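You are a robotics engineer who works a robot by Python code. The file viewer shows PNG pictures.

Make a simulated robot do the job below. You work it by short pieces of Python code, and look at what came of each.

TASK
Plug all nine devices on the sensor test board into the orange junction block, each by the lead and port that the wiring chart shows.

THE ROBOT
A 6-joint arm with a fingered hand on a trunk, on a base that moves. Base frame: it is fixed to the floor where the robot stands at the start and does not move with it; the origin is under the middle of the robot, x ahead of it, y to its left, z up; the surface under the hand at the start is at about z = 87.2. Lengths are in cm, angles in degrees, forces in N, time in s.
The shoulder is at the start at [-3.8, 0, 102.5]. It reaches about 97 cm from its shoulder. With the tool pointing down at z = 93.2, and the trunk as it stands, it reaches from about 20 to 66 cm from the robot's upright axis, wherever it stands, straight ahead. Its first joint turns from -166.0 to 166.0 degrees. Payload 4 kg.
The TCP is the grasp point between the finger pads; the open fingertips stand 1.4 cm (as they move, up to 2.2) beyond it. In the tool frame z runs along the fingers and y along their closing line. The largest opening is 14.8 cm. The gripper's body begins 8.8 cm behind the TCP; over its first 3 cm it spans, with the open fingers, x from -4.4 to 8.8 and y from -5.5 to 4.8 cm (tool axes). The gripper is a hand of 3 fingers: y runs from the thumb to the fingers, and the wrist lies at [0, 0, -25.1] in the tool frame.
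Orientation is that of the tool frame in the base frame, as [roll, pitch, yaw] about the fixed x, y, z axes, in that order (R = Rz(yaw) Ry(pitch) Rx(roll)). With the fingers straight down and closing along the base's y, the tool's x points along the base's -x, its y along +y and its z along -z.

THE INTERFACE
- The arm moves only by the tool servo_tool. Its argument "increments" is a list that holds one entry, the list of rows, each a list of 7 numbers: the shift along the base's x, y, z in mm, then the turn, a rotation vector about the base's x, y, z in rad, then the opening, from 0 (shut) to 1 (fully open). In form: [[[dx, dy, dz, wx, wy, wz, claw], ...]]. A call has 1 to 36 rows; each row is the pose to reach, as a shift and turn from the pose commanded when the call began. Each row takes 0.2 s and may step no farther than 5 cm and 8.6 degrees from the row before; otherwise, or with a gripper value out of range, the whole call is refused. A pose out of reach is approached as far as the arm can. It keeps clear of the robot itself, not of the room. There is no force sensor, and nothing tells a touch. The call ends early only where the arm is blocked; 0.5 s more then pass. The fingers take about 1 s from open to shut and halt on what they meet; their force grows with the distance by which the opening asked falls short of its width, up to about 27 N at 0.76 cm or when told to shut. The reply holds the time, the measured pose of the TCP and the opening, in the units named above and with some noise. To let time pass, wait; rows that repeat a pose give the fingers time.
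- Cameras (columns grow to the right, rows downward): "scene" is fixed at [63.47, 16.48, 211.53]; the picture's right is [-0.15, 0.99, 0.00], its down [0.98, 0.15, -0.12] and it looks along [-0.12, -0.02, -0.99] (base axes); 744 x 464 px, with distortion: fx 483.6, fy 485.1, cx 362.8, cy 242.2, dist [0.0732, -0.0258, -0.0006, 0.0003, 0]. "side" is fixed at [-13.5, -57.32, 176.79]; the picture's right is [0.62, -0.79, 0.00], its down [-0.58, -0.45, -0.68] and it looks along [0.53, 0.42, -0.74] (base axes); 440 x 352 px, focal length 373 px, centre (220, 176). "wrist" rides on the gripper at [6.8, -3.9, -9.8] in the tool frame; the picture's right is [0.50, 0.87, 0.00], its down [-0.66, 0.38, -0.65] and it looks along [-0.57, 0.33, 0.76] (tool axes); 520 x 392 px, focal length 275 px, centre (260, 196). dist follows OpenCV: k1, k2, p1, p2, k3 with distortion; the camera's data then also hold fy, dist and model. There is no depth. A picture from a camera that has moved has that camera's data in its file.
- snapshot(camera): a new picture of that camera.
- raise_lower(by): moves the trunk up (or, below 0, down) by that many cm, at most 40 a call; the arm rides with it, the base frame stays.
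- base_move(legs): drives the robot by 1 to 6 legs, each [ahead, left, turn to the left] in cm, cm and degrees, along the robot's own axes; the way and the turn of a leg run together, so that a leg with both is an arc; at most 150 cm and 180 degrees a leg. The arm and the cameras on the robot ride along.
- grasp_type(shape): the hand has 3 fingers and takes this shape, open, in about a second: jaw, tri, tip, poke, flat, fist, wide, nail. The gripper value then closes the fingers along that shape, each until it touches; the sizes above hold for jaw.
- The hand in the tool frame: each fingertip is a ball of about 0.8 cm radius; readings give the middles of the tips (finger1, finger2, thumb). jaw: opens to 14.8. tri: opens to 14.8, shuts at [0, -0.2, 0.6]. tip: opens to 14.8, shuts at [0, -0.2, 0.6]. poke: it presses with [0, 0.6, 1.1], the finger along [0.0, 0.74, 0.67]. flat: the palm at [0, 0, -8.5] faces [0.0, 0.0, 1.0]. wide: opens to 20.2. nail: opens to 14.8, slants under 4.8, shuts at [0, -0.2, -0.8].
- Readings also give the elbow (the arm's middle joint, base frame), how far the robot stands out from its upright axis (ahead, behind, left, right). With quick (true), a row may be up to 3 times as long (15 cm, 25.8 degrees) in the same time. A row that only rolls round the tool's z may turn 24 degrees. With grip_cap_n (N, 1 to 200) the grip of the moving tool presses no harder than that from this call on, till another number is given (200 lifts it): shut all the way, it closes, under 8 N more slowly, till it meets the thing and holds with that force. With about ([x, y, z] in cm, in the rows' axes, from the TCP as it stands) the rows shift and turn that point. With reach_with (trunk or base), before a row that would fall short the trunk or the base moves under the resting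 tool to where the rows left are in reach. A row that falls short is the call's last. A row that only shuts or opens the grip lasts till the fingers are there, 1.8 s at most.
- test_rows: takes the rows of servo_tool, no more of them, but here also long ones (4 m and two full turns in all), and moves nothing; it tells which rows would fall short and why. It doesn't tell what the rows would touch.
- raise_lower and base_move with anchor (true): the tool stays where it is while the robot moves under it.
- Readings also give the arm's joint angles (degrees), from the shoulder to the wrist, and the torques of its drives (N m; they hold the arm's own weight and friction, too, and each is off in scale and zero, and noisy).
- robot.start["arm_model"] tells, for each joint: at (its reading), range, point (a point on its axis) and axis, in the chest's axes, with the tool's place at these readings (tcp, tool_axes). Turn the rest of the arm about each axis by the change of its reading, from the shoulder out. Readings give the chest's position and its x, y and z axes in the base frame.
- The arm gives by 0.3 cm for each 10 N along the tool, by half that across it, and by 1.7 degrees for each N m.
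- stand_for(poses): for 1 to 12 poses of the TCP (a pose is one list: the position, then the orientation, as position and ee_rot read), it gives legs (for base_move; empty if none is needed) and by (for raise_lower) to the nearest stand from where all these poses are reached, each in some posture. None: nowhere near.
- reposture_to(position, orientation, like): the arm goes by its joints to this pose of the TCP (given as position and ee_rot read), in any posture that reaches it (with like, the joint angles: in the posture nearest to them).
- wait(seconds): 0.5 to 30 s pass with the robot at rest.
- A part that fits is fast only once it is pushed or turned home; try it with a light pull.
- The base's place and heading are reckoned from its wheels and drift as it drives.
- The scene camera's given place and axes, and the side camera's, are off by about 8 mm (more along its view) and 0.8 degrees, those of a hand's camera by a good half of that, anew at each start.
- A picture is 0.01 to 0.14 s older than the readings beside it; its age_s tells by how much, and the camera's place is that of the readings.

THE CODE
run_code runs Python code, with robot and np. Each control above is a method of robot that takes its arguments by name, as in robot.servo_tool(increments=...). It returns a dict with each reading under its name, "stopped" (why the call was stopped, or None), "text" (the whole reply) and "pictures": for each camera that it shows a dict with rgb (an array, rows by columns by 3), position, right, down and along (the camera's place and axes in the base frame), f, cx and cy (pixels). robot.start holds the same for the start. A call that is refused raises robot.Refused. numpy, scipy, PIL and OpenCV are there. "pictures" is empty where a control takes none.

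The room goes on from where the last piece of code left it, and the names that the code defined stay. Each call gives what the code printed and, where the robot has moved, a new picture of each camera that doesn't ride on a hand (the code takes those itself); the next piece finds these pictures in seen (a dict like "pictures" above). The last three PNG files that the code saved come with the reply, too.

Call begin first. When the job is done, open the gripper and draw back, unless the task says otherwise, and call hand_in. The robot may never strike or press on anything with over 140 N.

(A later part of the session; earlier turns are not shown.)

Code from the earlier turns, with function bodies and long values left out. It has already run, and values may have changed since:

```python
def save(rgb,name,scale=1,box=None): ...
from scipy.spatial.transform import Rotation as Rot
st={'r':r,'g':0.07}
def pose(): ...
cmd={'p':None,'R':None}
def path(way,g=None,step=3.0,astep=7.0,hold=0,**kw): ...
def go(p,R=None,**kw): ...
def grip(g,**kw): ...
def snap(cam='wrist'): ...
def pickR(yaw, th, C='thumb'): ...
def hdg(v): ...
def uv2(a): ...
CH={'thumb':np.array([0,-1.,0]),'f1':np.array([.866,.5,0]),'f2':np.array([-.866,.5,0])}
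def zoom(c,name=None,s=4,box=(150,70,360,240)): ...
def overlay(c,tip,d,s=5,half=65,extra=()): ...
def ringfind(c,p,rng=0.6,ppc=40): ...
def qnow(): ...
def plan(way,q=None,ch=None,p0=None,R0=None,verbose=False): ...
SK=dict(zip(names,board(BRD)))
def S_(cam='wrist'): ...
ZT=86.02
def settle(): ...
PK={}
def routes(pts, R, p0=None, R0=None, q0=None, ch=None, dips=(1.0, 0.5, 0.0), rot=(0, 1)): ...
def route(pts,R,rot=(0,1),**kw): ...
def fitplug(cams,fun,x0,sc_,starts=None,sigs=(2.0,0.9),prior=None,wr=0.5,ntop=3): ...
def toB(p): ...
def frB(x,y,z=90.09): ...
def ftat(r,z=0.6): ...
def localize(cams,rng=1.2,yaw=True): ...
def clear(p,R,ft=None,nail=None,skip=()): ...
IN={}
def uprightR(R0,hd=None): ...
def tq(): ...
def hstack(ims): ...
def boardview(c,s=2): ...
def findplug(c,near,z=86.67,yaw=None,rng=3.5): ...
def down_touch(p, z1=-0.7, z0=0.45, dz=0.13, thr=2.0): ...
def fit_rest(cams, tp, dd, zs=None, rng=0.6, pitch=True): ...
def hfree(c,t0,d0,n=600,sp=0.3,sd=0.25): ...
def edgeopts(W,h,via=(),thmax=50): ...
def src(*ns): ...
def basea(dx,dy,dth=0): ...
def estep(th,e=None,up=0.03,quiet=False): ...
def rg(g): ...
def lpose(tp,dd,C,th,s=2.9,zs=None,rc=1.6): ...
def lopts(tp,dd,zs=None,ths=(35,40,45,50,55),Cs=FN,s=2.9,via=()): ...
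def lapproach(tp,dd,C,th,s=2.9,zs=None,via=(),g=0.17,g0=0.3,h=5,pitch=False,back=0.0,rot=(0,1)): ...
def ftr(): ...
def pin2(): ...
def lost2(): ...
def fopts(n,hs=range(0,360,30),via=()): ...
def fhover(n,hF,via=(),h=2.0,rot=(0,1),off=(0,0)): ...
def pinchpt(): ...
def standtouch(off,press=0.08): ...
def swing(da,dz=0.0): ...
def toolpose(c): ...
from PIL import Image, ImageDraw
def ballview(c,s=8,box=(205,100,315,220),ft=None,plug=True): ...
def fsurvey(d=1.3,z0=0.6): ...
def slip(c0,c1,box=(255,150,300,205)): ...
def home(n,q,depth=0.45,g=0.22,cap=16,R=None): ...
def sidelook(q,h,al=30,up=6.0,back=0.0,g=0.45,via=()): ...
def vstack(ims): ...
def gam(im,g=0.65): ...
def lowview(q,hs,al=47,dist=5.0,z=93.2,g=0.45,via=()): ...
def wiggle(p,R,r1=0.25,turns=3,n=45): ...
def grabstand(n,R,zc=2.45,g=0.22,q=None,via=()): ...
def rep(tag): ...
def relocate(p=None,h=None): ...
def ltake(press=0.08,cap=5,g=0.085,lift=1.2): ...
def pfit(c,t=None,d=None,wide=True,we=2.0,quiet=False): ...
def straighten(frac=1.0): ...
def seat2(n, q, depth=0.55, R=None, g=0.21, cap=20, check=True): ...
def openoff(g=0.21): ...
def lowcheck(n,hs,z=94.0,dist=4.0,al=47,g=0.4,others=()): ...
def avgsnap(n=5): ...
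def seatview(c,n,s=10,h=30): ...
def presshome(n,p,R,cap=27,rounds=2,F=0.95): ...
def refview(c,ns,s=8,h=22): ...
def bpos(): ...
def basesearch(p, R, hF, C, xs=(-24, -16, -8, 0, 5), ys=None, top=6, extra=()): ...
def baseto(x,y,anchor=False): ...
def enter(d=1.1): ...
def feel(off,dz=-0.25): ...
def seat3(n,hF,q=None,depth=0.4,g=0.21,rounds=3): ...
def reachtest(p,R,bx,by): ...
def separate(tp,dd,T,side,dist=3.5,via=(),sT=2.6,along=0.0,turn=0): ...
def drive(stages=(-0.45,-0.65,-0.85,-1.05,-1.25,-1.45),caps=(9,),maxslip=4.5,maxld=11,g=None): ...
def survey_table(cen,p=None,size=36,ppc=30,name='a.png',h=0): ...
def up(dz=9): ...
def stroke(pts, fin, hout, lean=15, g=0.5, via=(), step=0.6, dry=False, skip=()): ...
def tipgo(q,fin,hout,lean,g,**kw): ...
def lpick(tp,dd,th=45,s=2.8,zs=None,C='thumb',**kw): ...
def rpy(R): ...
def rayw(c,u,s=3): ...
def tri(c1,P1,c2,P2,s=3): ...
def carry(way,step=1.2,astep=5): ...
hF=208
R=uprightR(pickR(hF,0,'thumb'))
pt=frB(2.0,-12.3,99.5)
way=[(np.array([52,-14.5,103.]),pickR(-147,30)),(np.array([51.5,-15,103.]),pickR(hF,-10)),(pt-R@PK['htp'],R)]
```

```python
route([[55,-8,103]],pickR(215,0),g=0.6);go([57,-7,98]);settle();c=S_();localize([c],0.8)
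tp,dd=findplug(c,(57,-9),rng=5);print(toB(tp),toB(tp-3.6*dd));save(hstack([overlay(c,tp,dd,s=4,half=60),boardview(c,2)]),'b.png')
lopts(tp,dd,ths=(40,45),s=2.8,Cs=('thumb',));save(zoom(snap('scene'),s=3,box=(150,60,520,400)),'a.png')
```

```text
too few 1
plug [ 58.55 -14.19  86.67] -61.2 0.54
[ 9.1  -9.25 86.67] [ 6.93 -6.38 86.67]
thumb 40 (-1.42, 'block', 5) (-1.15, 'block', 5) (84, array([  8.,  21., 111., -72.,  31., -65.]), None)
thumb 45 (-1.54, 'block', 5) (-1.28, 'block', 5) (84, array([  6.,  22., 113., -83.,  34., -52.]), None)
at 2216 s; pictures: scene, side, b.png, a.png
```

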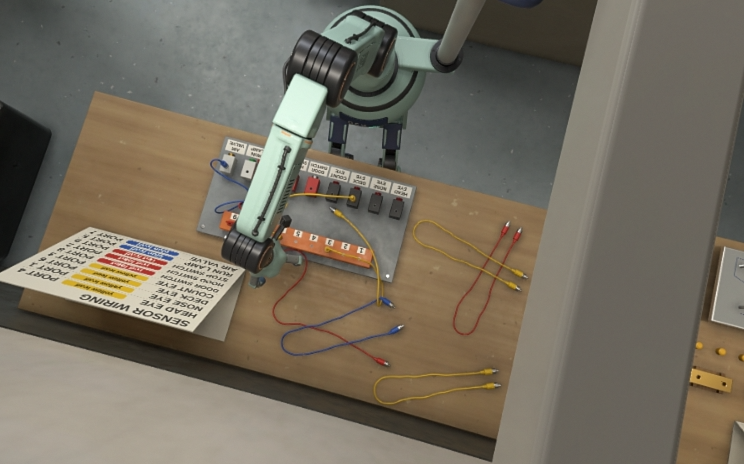

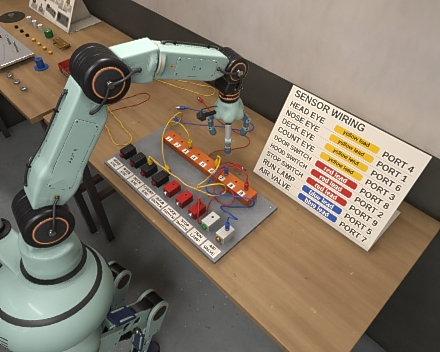

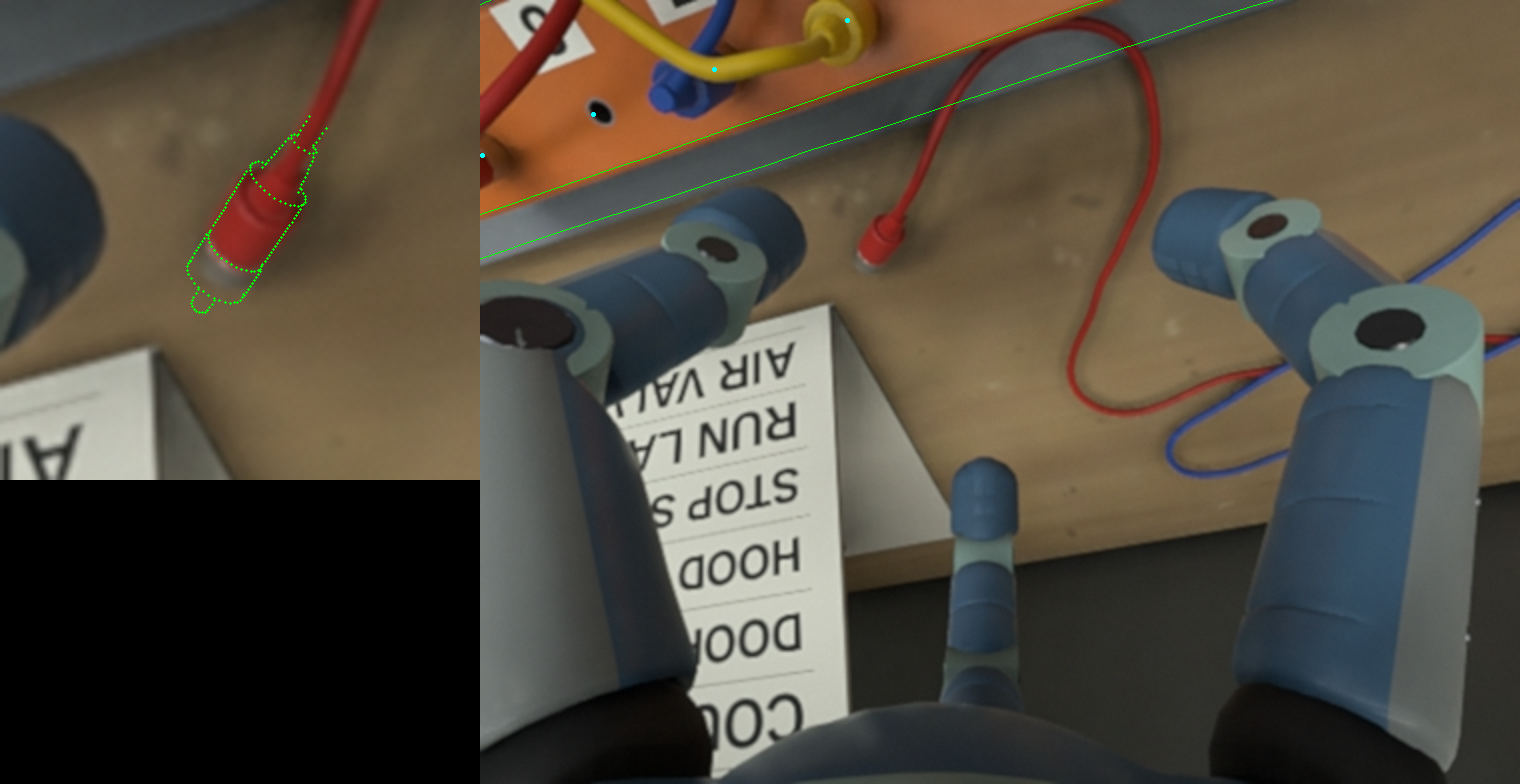

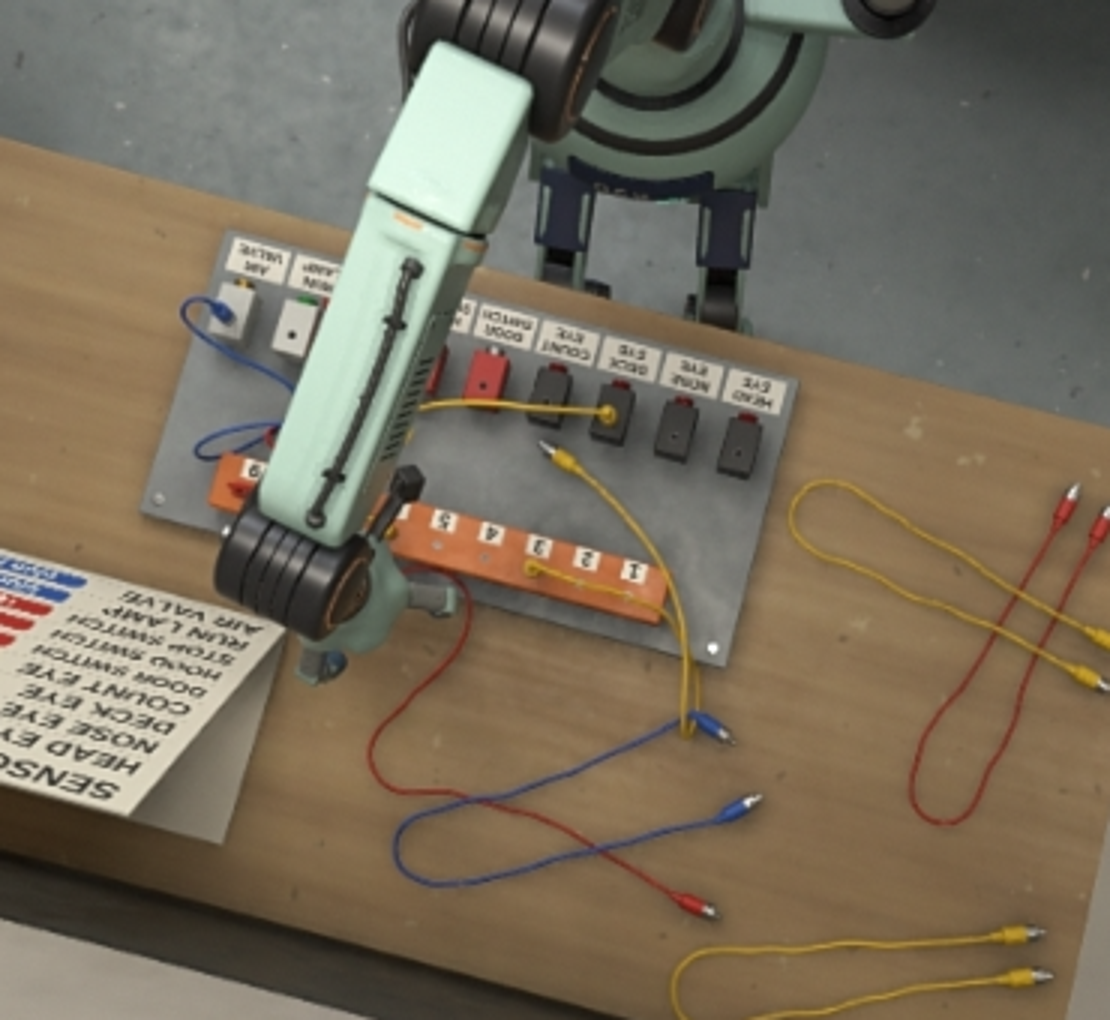

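```python
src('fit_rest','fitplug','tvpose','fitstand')
c1=avgsnap(3);route([[58,-7,96]],pickR(330,0),g=0.6);settle();c2=avgsnap(3);print(clear(cmd['p'],cmd['R']))
save(hstack([zoom(c1,s=3,box=(130,0,400,240)),zoom(c2,s=3,box=(130,0,400,240))]),'b.png')
```

```text
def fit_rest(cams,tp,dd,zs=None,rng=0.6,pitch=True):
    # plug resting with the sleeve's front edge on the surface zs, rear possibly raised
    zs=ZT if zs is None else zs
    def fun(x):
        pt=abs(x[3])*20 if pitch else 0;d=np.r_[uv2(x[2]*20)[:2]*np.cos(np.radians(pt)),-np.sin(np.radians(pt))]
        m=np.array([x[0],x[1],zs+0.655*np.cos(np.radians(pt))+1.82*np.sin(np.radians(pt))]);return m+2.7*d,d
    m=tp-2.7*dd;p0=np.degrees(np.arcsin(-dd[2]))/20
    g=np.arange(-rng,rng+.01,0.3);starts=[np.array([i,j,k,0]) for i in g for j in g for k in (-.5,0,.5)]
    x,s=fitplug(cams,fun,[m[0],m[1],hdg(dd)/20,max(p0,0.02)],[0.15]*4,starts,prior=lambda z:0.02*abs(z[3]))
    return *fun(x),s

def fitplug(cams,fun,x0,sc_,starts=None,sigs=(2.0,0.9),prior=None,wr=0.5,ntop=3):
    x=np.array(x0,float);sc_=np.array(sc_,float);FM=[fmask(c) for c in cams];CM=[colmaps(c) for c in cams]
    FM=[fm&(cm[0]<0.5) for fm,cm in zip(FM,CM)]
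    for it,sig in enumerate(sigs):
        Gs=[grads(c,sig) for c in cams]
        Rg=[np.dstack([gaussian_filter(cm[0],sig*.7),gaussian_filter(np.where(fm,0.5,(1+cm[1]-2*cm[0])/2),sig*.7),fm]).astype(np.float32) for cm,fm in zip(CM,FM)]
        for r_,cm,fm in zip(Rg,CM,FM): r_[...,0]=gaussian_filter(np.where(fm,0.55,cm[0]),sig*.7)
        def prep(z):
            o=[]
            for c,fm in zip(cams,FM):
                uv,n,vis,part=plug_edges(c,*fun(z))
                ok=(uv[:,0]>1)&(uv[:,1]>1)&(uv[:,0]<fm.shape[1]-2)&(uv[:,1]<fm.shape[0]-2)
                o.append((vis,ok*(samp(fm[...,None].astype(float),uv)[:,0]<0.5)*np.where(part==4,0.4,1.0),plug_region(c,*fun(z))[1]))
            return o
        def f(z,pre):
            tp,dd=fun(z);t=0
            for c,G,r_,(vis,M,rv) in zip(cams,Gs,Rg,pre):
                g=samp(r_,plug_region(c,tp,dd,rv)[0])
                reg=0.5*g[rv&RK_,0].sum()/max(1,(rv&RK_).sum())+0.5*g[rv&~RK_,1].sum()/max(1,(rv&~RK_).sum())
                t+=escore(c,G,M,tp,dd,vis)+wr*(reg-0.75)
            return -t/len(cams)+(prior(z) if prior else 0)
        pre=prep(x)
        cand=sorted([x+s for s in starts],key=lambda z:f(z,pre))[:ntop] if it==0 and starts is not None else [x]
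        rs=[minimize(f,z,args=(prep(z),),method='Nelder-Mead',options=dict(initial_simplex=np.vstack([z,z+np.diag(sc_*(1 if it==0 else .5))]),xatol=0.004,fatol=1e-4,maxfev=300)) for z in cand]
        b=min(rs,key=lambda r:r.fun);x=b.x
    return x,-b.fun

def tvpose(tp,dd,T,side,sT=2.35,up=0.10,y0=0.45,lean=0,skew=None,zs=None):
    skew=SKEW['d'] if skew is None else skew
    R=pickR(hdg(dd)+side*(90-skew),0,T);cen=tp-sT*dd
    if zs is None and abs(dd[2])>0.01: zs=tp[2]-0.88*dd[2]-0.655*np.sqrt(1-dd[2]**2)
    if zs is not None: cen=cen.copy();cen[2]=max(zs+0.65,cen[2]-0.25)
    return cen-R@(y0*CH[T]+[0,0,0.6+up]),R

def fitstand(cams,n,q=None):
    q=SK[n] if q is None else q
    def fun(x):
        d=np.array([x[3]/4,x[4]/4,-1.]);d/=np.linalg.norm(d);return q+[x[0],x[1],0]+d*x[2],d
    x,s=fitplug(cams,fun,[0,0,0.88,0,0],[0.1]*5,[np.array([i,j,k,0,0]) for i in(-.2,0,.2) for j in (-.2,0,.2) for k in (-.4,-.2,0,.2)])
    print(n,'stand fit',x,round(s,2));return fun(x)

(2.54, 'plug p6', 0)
at 2222 s; pictures: scene, side, b.png
```

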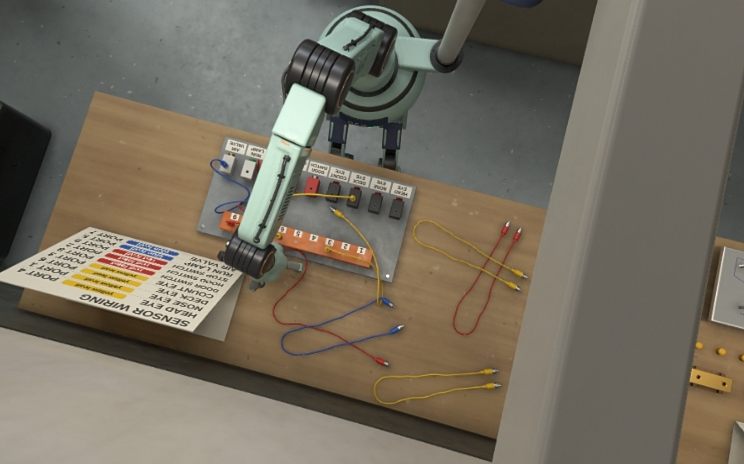

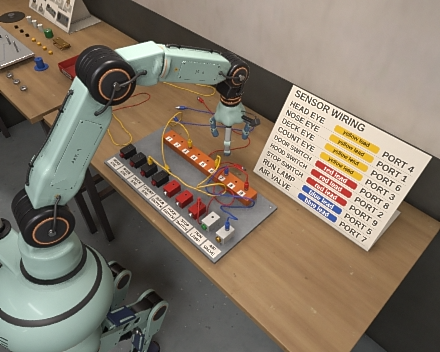

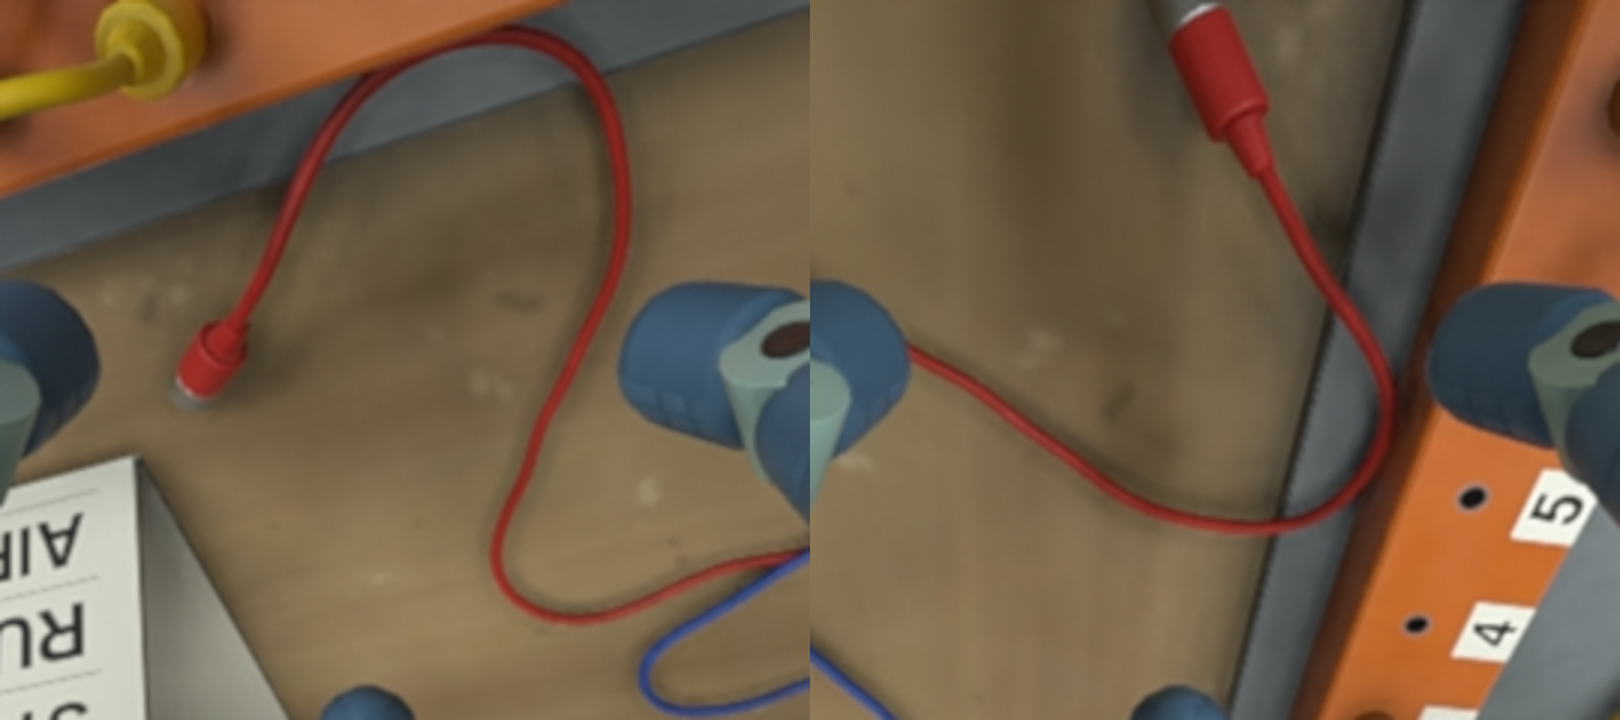

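```python
route([[57.5,-10.5,96.5]],pickR(0,0),g=0.45);settle();c3=avgsnap(3);print(clear(cmd['p'],cmd['R']))
def fit5(cams,m,h,pts=(0,10,20,30),rng=0.6):
    def fun(x):
        pt=np.radians(x[4]*20);d=np.r_[uv2(x[3]*20)[:2]*np.cos(pt),-np.sin(pt)];return x[:3]+2.7*d,d
    g=np.arange(-rng,rng+.01,0.3)
    starts=[np.array([i,j,1.82*np.sin(np.radians(pt)),k,pt/20]) for i in g for j in g for k in (-.5,0,.5) for pt in pts]
    x,s=fitplug(cams,fun,[m[0],m[1],m[2],h/20,0],[0.15]*5,starts,ntop=6);t,d=fun(x);print('fit5',t,'hdg %.1f pitch %.1f sc %.2f'%(hdg(d),x[4]*20,s),'mid z %.2f'%x[2]);return t,d
tp,dd=fit5([c1,c2,c3],[57.2,-11.6,86.67],-60,rng=0.9)
save(hstack([overlay(k,tp,dd,s=4,half=50) for k in (c1,c3)]+[zoom(c3,s=2,box=(0,0,520,392))]),'b.png')
```

```text
(4.3, 'plug p6', 7)
fit5 [ 58.12 -13.57  85.95] hdg -57.5 pitch 36.8 sc 0.69 mid z 87.56
at 2234 s; pictures: scene, side, b.png
```

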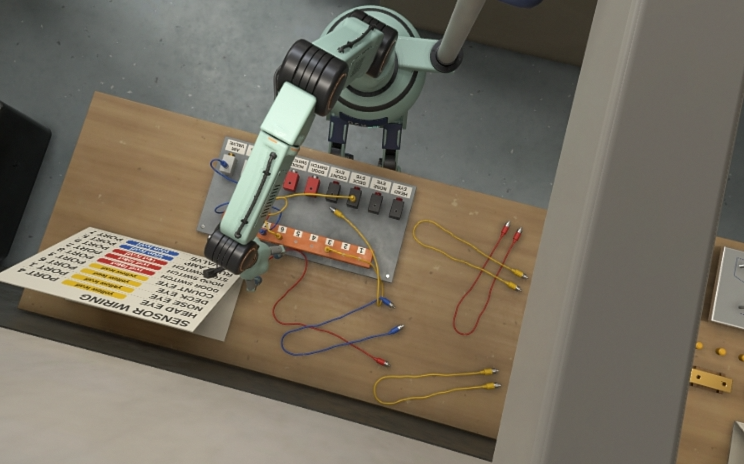

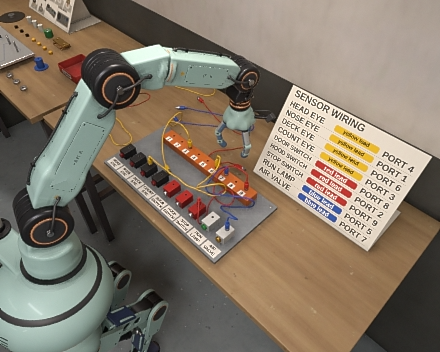

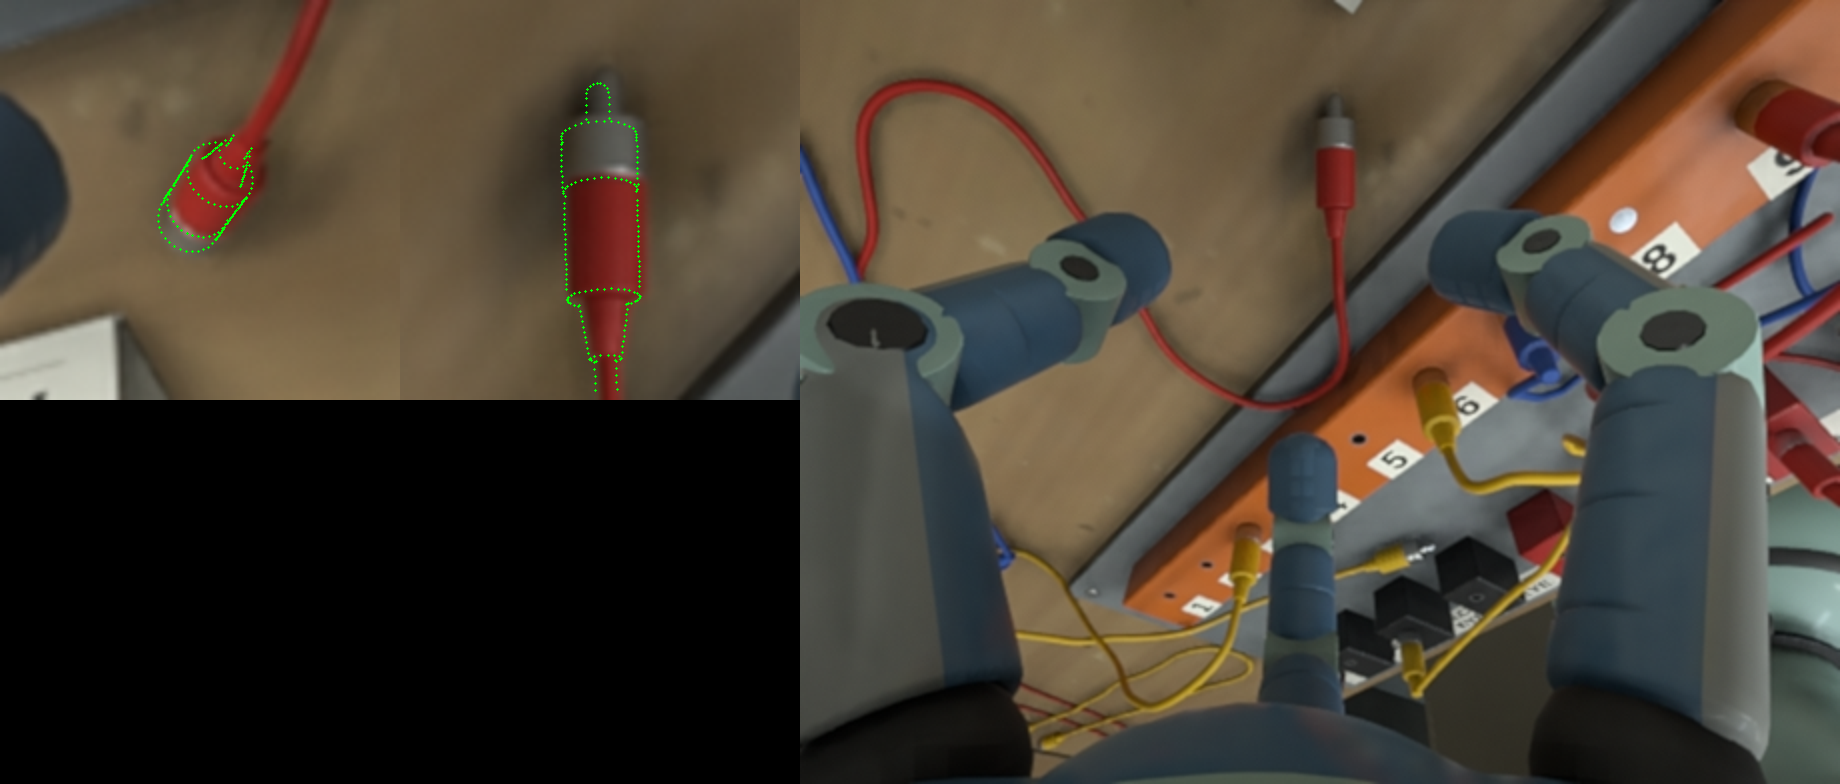

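```python
def tripose(tp,dd,th,sc=2.6,C='thumb',yc=None,roll=0):
    R=pickR(hdg(dd),th,C);ph=np.arccos(R[:,2]@dd);a=1.4/np.cos(ph)
    if yc is None:
        ys=np.linspace(-1,0.2,121);r=ys+a;yc=ys[np.abs((0.866*r/1.4)**2+((0.5*r+ys)/a)**2-1).argmin()]
    return tp-sc*dd-R@(yc*CH[C]+[0,0,0.5]),R,np.degrees(ph),yc
tp2,dd2,s=fit_rest([c3,c1],tp,dd,ZT,0.3,True);print(tp2,hdg(dd2),np.degrees(np.arcsin(-dd2[2])),s)
for th in (5,10,15,20,25,30,35):
    p,R,ph,yc=tripose(tp,dd,th);w,Q,d=routes([p+[0,0,5]],R)
    print(th,round(ph),round(yc,2),clear(p,R,ftat(rg(0.2))),clear(p,R,ftat(rg(0.2)),skip=('table',)),clear(p+[0,0,3],R,ftat(rg(0.25))),Q[-1].round() if w else None)
print(rg(0.2),rg(0.22))
```

```text
[ 58.18 -13.73  86.14] -58.09391681460976 30.5003504489659 0.5873476941905044
5 48 -0.5 (0.43, 'plug p7', 5) (0.43, 'plug p7', 5) (0.73, 'plug p7', 5) [  21.   24.   85.    1.   57. -144.]
10 43 -0.35 (0.09, 'plug p7', 5) (0.09, 'plug p7', 5) (0.3, 'plug p7', 5) [  19.   21.   89.   -3.   51. -140.]
15 38 -0.24 (-0.19, 'block', 4) (-0.19, 'block', 4) (-0.08, 'plug p7', 5) [  18.   19.   94.   -9.   45. -134.]
20 33 -0.16 (-0.47, 'block', 4) (-0.47, 'block', 4) (-0.29, 'plug p7', 5) [  16.   17.   98.  -16.   40. -127.]
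25 28 -0.11 (-0.66, 'block', 5) (-0.66, 'block', 5) (-0.26, 'plug p7', 5) [  14.   16.  102.  -25.   36. -118.]
30 23 -0.07 (-1.06, 'block', 5) (-1.06, 'block', 5) (-0.09, 'plug p7', 5) [  12.   15.  106.  -37.   32. -106.]
35 18 -0.04 (-1.47, 'block', 5) (-1.47, 'block', 5) (0.08, 'plug p7', 5) [ 11.  14. 109. -50.  31. -92.]
2.2800000000000002 2.428
at 2234 s; pictures: none, as the robot has not moved
```

```python
def tripose2(tp,dd,ph,rho,sc=2.6,C='thumb',dy=0):
    pt=np.degrees(np.arcsin(-dd[2]));p,R,ph,yc=tripose(tp,dd,90-pt-ph,sc,C);Q=Rot.from_rotvec(dd*np.radians(rho)).as_matrix();m=tp-sc*dd
    return m+Q@(p-R@(dy*CH[C])-m),Q@R
tpm=(tp+tp2)/2;ddm=(dd+dd2)/np.linalg.norm(dd+dd2)
for ph in (15,20,25,30,35,40):
    print(ph,[(rho,)+clear(*tripose2(tpm,ddm,ph,rho),ftat(rg(0.19)))[:2] for rho in (-60,-45,-30,-20,-10,0,15)])
```

```text
15 [(-60, -1.27, 'table'), (-45, -1.08, 'table'), (-30, -0.8, 'table'), (-20, -0.7, 'block'), (-10, -1.37, 'block'), (0, -2.02, 'block'), (15, -2.09, 'block')]
20 [(-60, -1.13, 'table'), (-45, -0.92, 'table'), (-30, -0.72, 'table'), (-20, -0.53, 'table'), (-10, -0.94, 'block'), (0, -1.59, 'block'), (15, -2.06, 'block')]
25 [(-60, -1.0, 'table'), (-45, -0.84, 'table'), (-30, -0.64, 'table'), (-20, -0.45, 'table'), (-10, -0.53, 'block'), (0, -1.17, 'block'), (15, -2.01, 'block')]
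30 [(-60, -0.88, 'table'), (-45, -0.77, 'table'), (-30, -0.56, 'table'), (-20, -0.36, 'table'), (-10, -0.31, 'block'), (0, -0.77, 'block'), (15, -1.73, 'block')]
35 [(-60, -0.8, 'table'), (-45, -0.69, 'table'), (-30, -0.47, 'table'), (-20, -0.27, 'table'), (-10, -0.03, 'table'), (0, -0.45, 'block'), (15, -1.36, 'block')]
40 [(-60, -0.75, 'table'), (-45, -0.62, 'table'), (-30, -0.38, 'table'), (-20, -0.18, 'table'), (-10, 0.07, 'table'), (0, -0.21, 'block'), (15, -1.03, 'block')]
at 2234 s; pictures: none, as the robot has not moved
```

```python
tp,dd=tpm,ddm;p,R=tripose2(tp,dd,37,-10,2.7)
route([p+[0,0,5]],R,g=0.22,grip_cap_n=5);settle();c4=S_();ims=[]
tp,dd=fit5([c3,c4],tp-2.7*dd-[0,0,1.0],hdg(dd),pts=(33,),rng=0.3);ims.append(overlay(c4,tp,dd,s=4,half=60))
p,R=tripose2(tp,dd,37,-10,2.7);go(p+[0,0,2.0],R,g=0.2,step=0.8,hold=2);settle();c5=S_()
t5,d5,s=fit_rest([c5],tp,dd,ZT,0.3,True);print(t5,hdg(d5),np.degrees(np.arcsin(-d5[2])),s,'mid',t5-2.7*d5,tp-2.7*dd);ims.append(overlay(c5,t5,d5,s=4,half=60))
print(clear(p,R,ftat(rg(0.19))),clear(p,R,ftat(rg(0.19)),skip=('table',)));save(hstack(ims+[c5['rgb']]),'b.png')
```

```text
fit5 [ 58.18 -13.77  86.46] hdg -57.9 pitch 34.7 sc 0.66 mid z 88.00
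[ 58.18 -13.9   86.2 ] -59.26359713751172 27.017305007132897 0.6814269701930474 mid [ 56.96 -11.83  87.43] [ 57.   -11.89  88.  ]
(0.17, 'plug p7', 5) (0.17, 'plug p7', 5)
at 2248 s; pictures: scene, side, b.png
```

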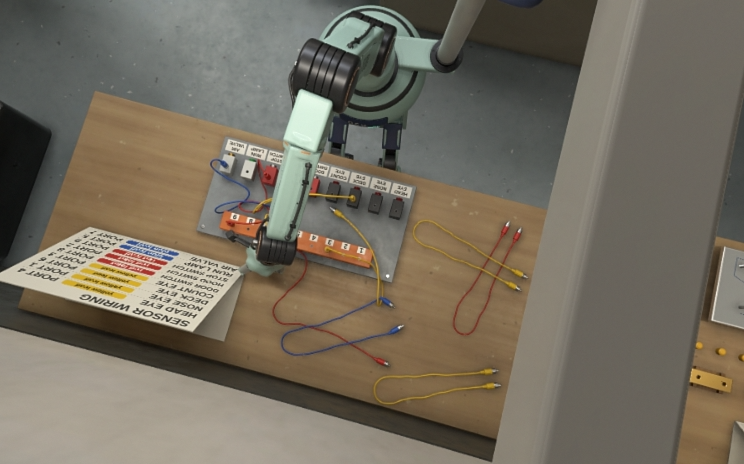

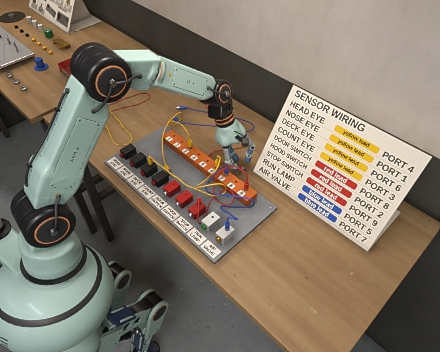

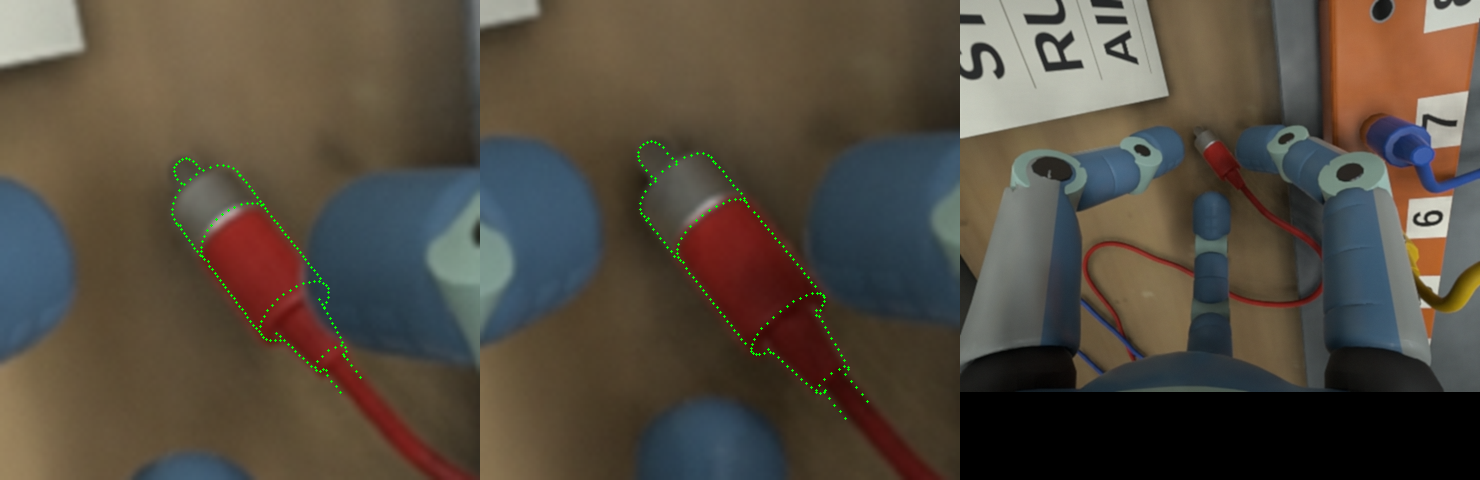

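```python
dd=np.r_[uv2(-59)[:2]*np.cos(np.radians(29)),-np.sin(np.radians(29))];tp=np.array([56.97,-11.85,87.47])+2.7*dd
p,R=tripose2(tp,dd,42,-8,2.75);print(clear(p,R,ftat(rg(0.18))),clear(p,R,ftat(rg(0.18)),skip=('table',)),clear(p,R,ftat(1.55)))
go(p+[0,0,1.0],R,g=0.18,step=0.5,astep=3,hold=1);t0=np.array(tq());go(p+[0,0,0.25],R,step=0.3,hold=2);t=np.array(tq())-t0;print(t[0]+2*t[1],pose()[0]-cmd['p']);c6=S_()
t6,d6,s=fit_rest([c6],tp,dd,ZT,0.3,True);print(t6,hdg(d6),np.degrees(np.arcsin(-d6[2])),s,'mid',t6-2.7*d6,tp-2.7*dd)
save(hstack([overlay(c6,t6,d6,s=4,half=60),overlay(c6,tp,dd,s=4,half=60),c6['rgb']]),'b.png')
```

```text
(0.12, 'table', 7) (0.16, 'block', 4) (0.27, 'table', 7)
1.3500000000000005 [-0.12 -0.17  0.13]
[ 58.15 -13.71  86.27] -59.09916752834544 23.704012033750814 0.6716055152703336 mid [ 56.88 -11.59  87.35] [ 56.97 -11.85  87.47]
at 2250 s; pictures: scene, side, b.png
```

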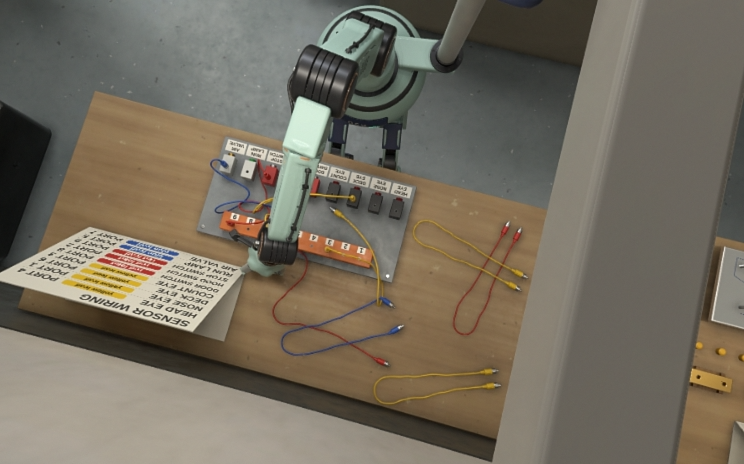

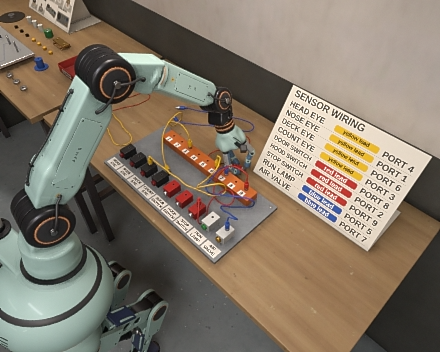

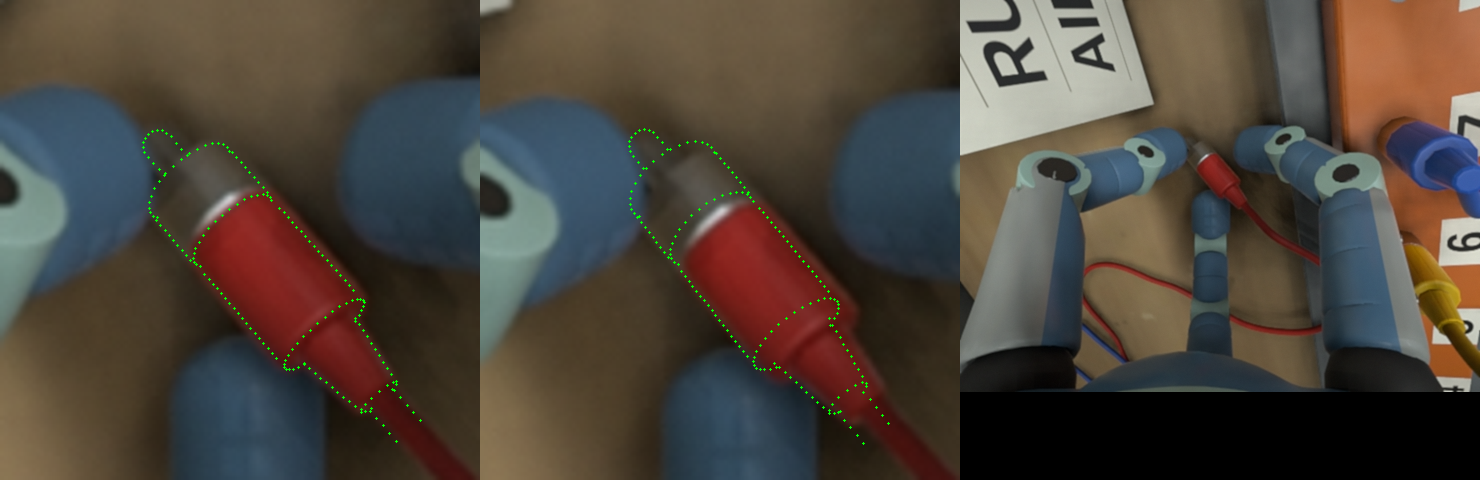

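```python
tp,dd=t6,d6;p2,R2=tripose2(tp,dd,46.5,-7,2.7);print(p2-p,np.degrees(Rot.from_matrix(R2@R.T).magnitude()),clear(p2,R2,ftat(rg(0.16))))
go(p2+[0,0,0.5],R2,g=0.15,step=0.25,hold=1);zc=down_touch(p2,z1=-0.4,z0=0.35,dz=0.12,thr=1.5);print(zc)
zc=-0.2 if zc is None else zc
go(p2+[0,0,zc+0.03],R2,hold=1,step=0.2);c0=S_();PK.update(C='thumb',zs=ZT);print('heights',((pose()[0]+np.array(st['r']['fingertips'])@R2.T)[:,2]-ZT).round(2))
grip(0.05,grip_cap_n=5);c1=S_();i1=pfit(c1,R2.T@(tp-pose()[0]),R2.T@dd)
go(p2+[0.2,0.1,1.2],R2,step=0.4,hold=2);c2=S_();i2=pfit(c2);print(st['r']['fingertips'])
save(hstack([zoom(c0,s=4,box=(190,90,310,210)),i1,i2]),'b.png')
```

```text
[-0.02  0.13 -0.1 ] 1.4971534919973803 (0.06, 'table', 7)
touch 0.23:-0.1 0.11:0.9 -0.01:1.1 -0.13:1.4 -0.25:4.7 pose z 0.09
0.03470000000000001
heights [1.43 1.02 2.1 ]
fit [-0.12 -1.37  2.79] s 2.92 off -0.39 skew -7 gap 2.51 F 1.35 phi 35 sc 0.62 [1.53 1.26 1.43]
fit [ 0.16 -1.53  2.76] s 3.01 off -0.36 skew -2 gap 2.51 F 1.32 phi 38 sc 0.64 [1.53 1.26 1.43]
[[1.35, 0.72, 0.64], [-1.15, 0.52, 0.61], [-0.04, -1.43, 0.53]]
at 2259 s; pictures: scene, side, b.png
```

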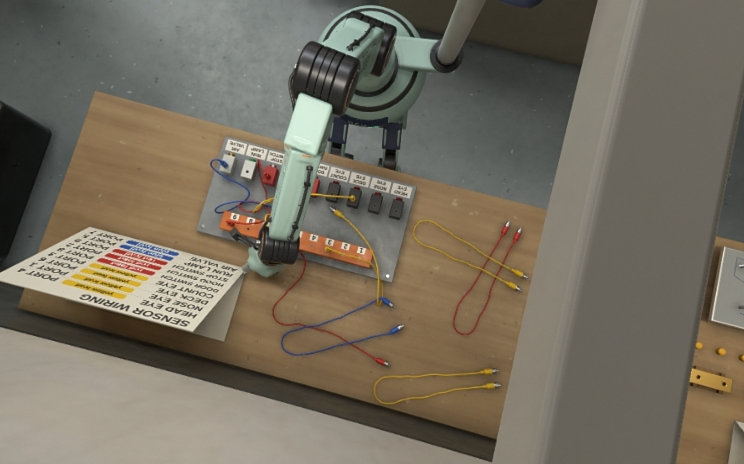

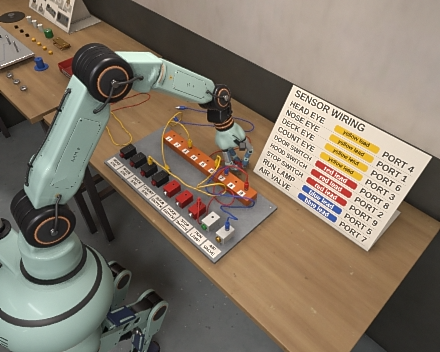

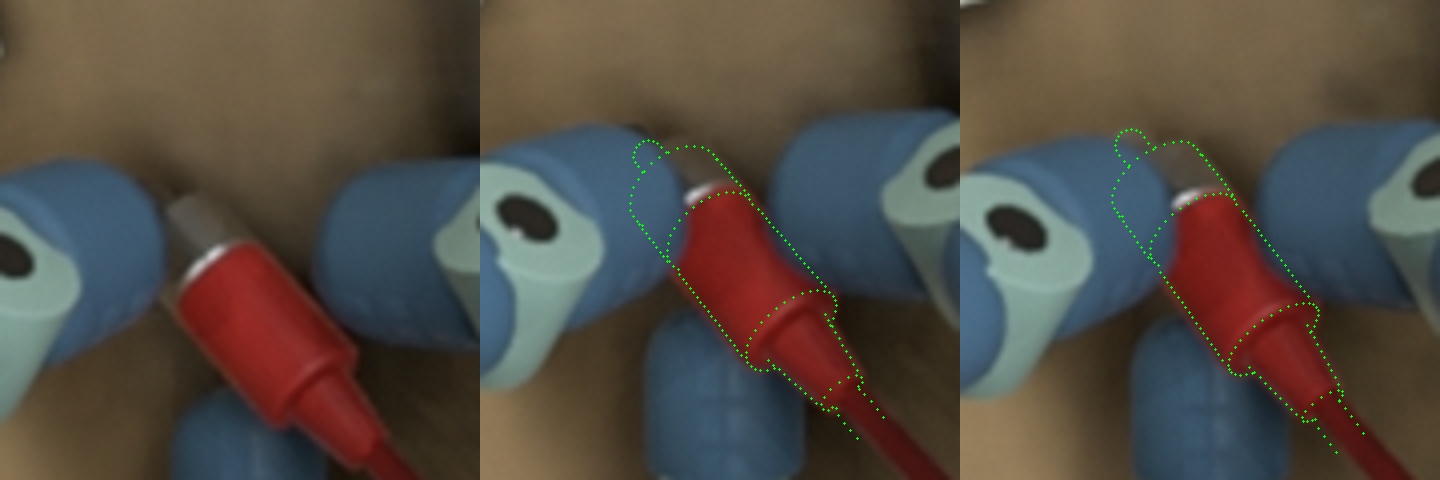

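```python
ims=[]
go(cmd['p']+[0.6,0.5,1.0],step=0.5)
for cap in (8,12):
    grip(0,grip_cap_n=cap);settle();c=S_();ims.append(hfree(c,PK['htp'],PK['hd']));print(pin2(),st['r']['fingertips'])
save(hstack(ims+[gam(zoom(c,s=4,box=(190,90,310,210)))]),'b.png')
```

```text
free fit [ 0.21 -1.54  2.76] [ 0.03 -0.62  0.79] phi 38.2 score 0.63
s 3.06 off -0.40 skew 1 gap 2.36 F 1.25 phi 38 [[1.19, 0.67, 0.59], [-1.17, 0.66, 0.63], [0.05, -1.26, 0.39]]
free fit [ 0.15 -1.28  2.59] [-0.08 -0.49  0.87] phi 29.5 score 0.61
s 2.67 off -0.69 skew -5 gap 2.28 F 0.98 phi 29 [[1.19, 0.67, 0.59], [-1.09, 0.58, 0.55], [-0.03, -1.2, 0.54]]
at 2262 s; pictures: scene, side, b.png
```

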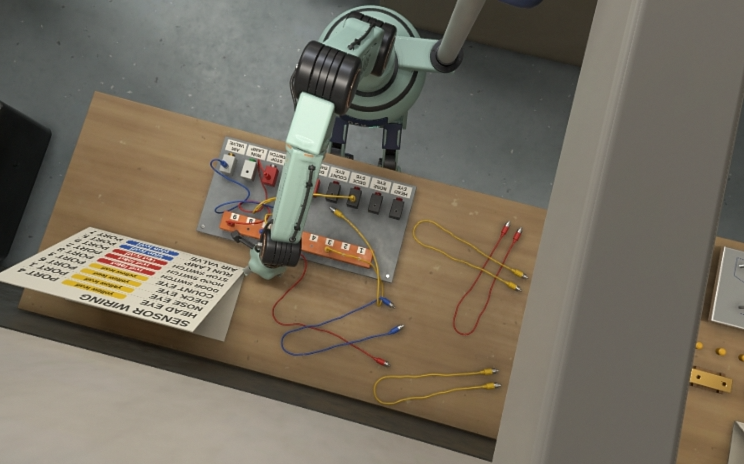

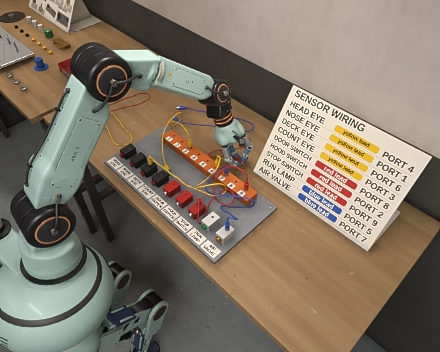

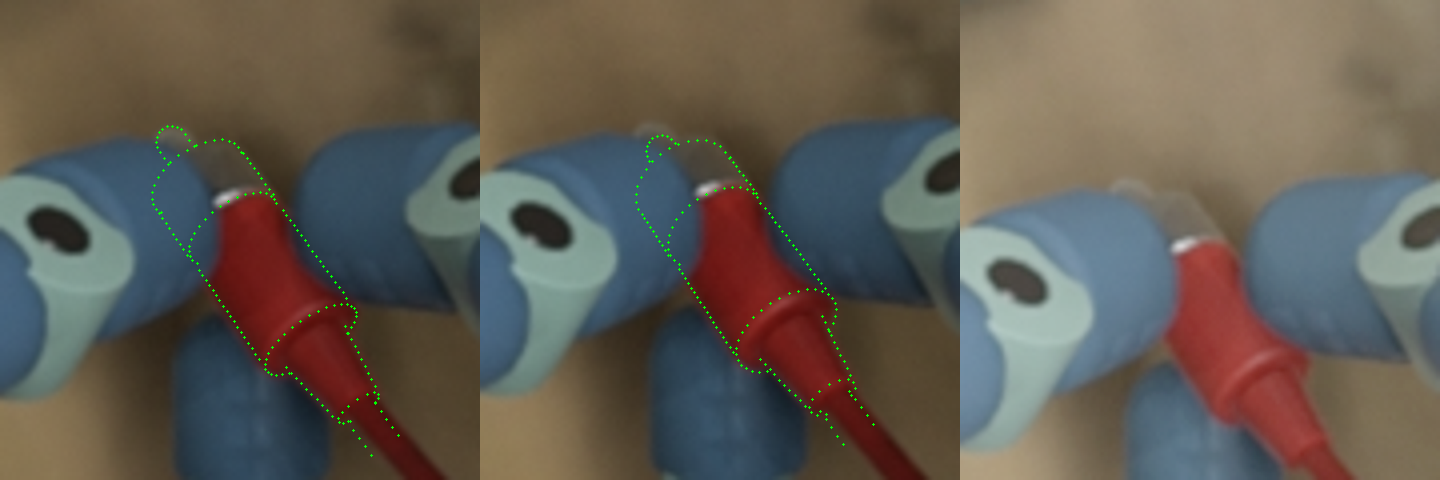

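```python
im=pfit(S_());fopts('p8',(195,210,225),via=[[56,-11,99]])
hF=208;R=uprightR(pickR(hF,0,'thumb'));pt=frB(2.2,-12.3,98.5)
route([[57,-10.5,96],[55,-12,101],pt-R@PK['htp']],R,rot=(0.15,0.95),step=2.0);c=S_();im=pfit(c);print(ftr(),qnow())
save(hstack([im,boardview(c,2)]),'b.png')
```

```text
fit [ 0.14 -1.44  2.87] s 3.08 off -0.26 skew 1 gap 2.28 F 1.22 phi 37 sc 0.65 [1.37 1.23 1.2 ]
195 cam hdg 128 (0.6, 'plug p7', 2) (-110, array([  46.,    8.,  117.,   62.,   44., -105.]))
210 cam hdg 143 (0.71, 'block', 14) (-95, array([  48.,   13.,  109.,   57.,   56., -113.]))
225 cam hdg 158 (0.66, 'plug p9', 16) (-80, array([  49.,   18.,  101.,   51.,   66., -120.]))
fit [ 0.06 -1.34  2.96] s 3.14 off -0.37 skew -1 gap 2.36 F 1.31 phi 33 sc 0.82 [1.44 1.27 1.31]
[1.44 1.27 1.31] [  46.9   10.5  103.6   52.9   57.9 -103.2]
at 2267 s; pictures: scene, side, b.png
```

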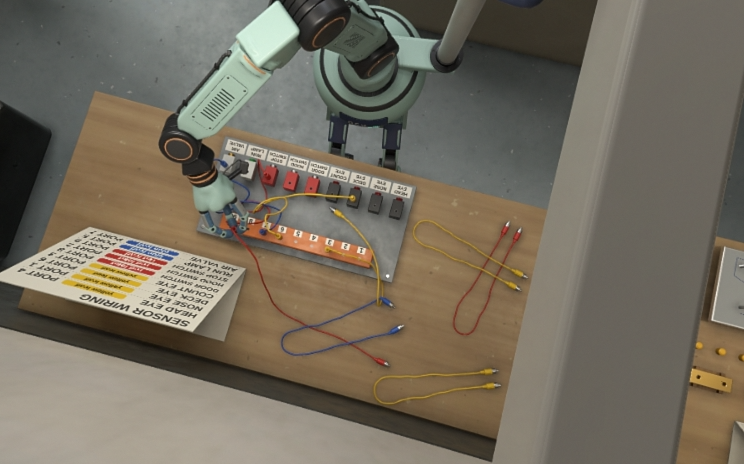

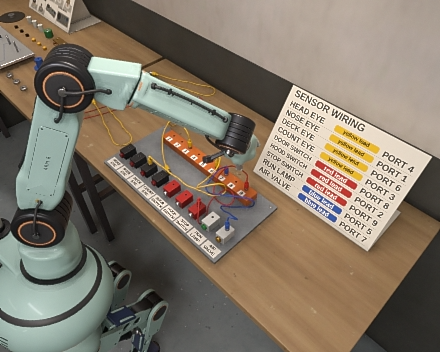

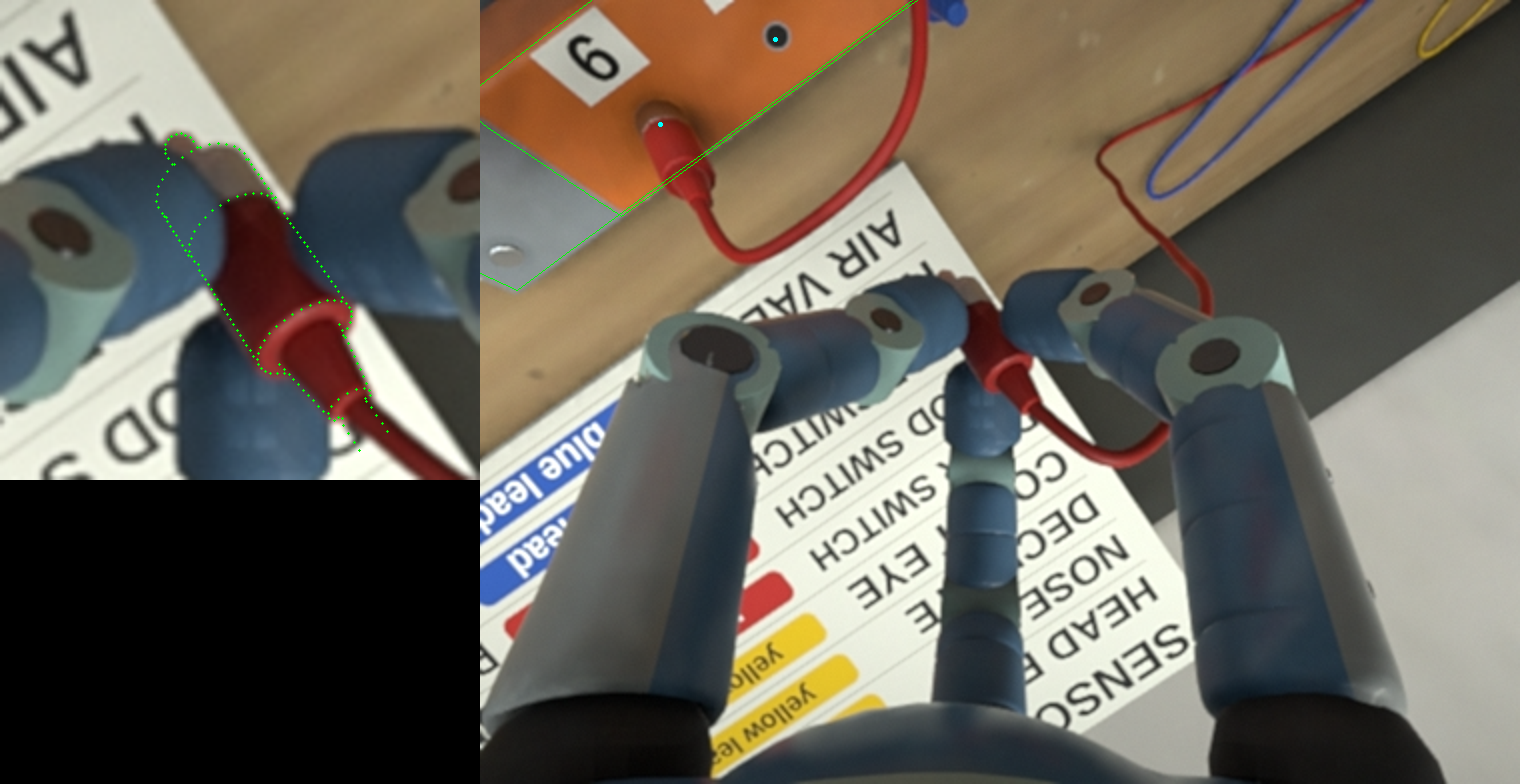

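```python
R=uprightR(cmd['R']);go(frB(2.2,-12.4,93.0)-R@PK['htp'],R,step=1.2);go(frB(0.6,-12.5,92.0)-R@PK['htp'],R,step=0.8,hold=2);settle();c=S_();im=pfit(c);print(clear(cmd['p'],R))
localize([c],0.7,yaw=False);q,s=ringfind(c,SK['p8'],0.4);print('socket',q-SK['p8'],round(s,2))
IN.clear();IN.update(n='p8',q=q if s>1.2 else SK['p8'].copy(),R=uprightR(R),c=c,hF=hF);print(clear(IN['q']-[0,0,0.5]-IN['R']@PK['htp'],IN['R']))
save(hstack([im,boardview(c,2)]),'b.png')
```

```text
fit [-0.07 -1.14  3.04] s 2.94 off -0.41 skew -6 gap 2.34 F 1.27 phi 28 sc 0.68 [1.43 1.19 1.23]
(1.49, 'plug p9', 16)
too few 1
socket [-0.07  0.11  0.  ] 1.7
(0.74, 'plug p7', 2)
at 2271 s; pictures: scene, side, b.png
```

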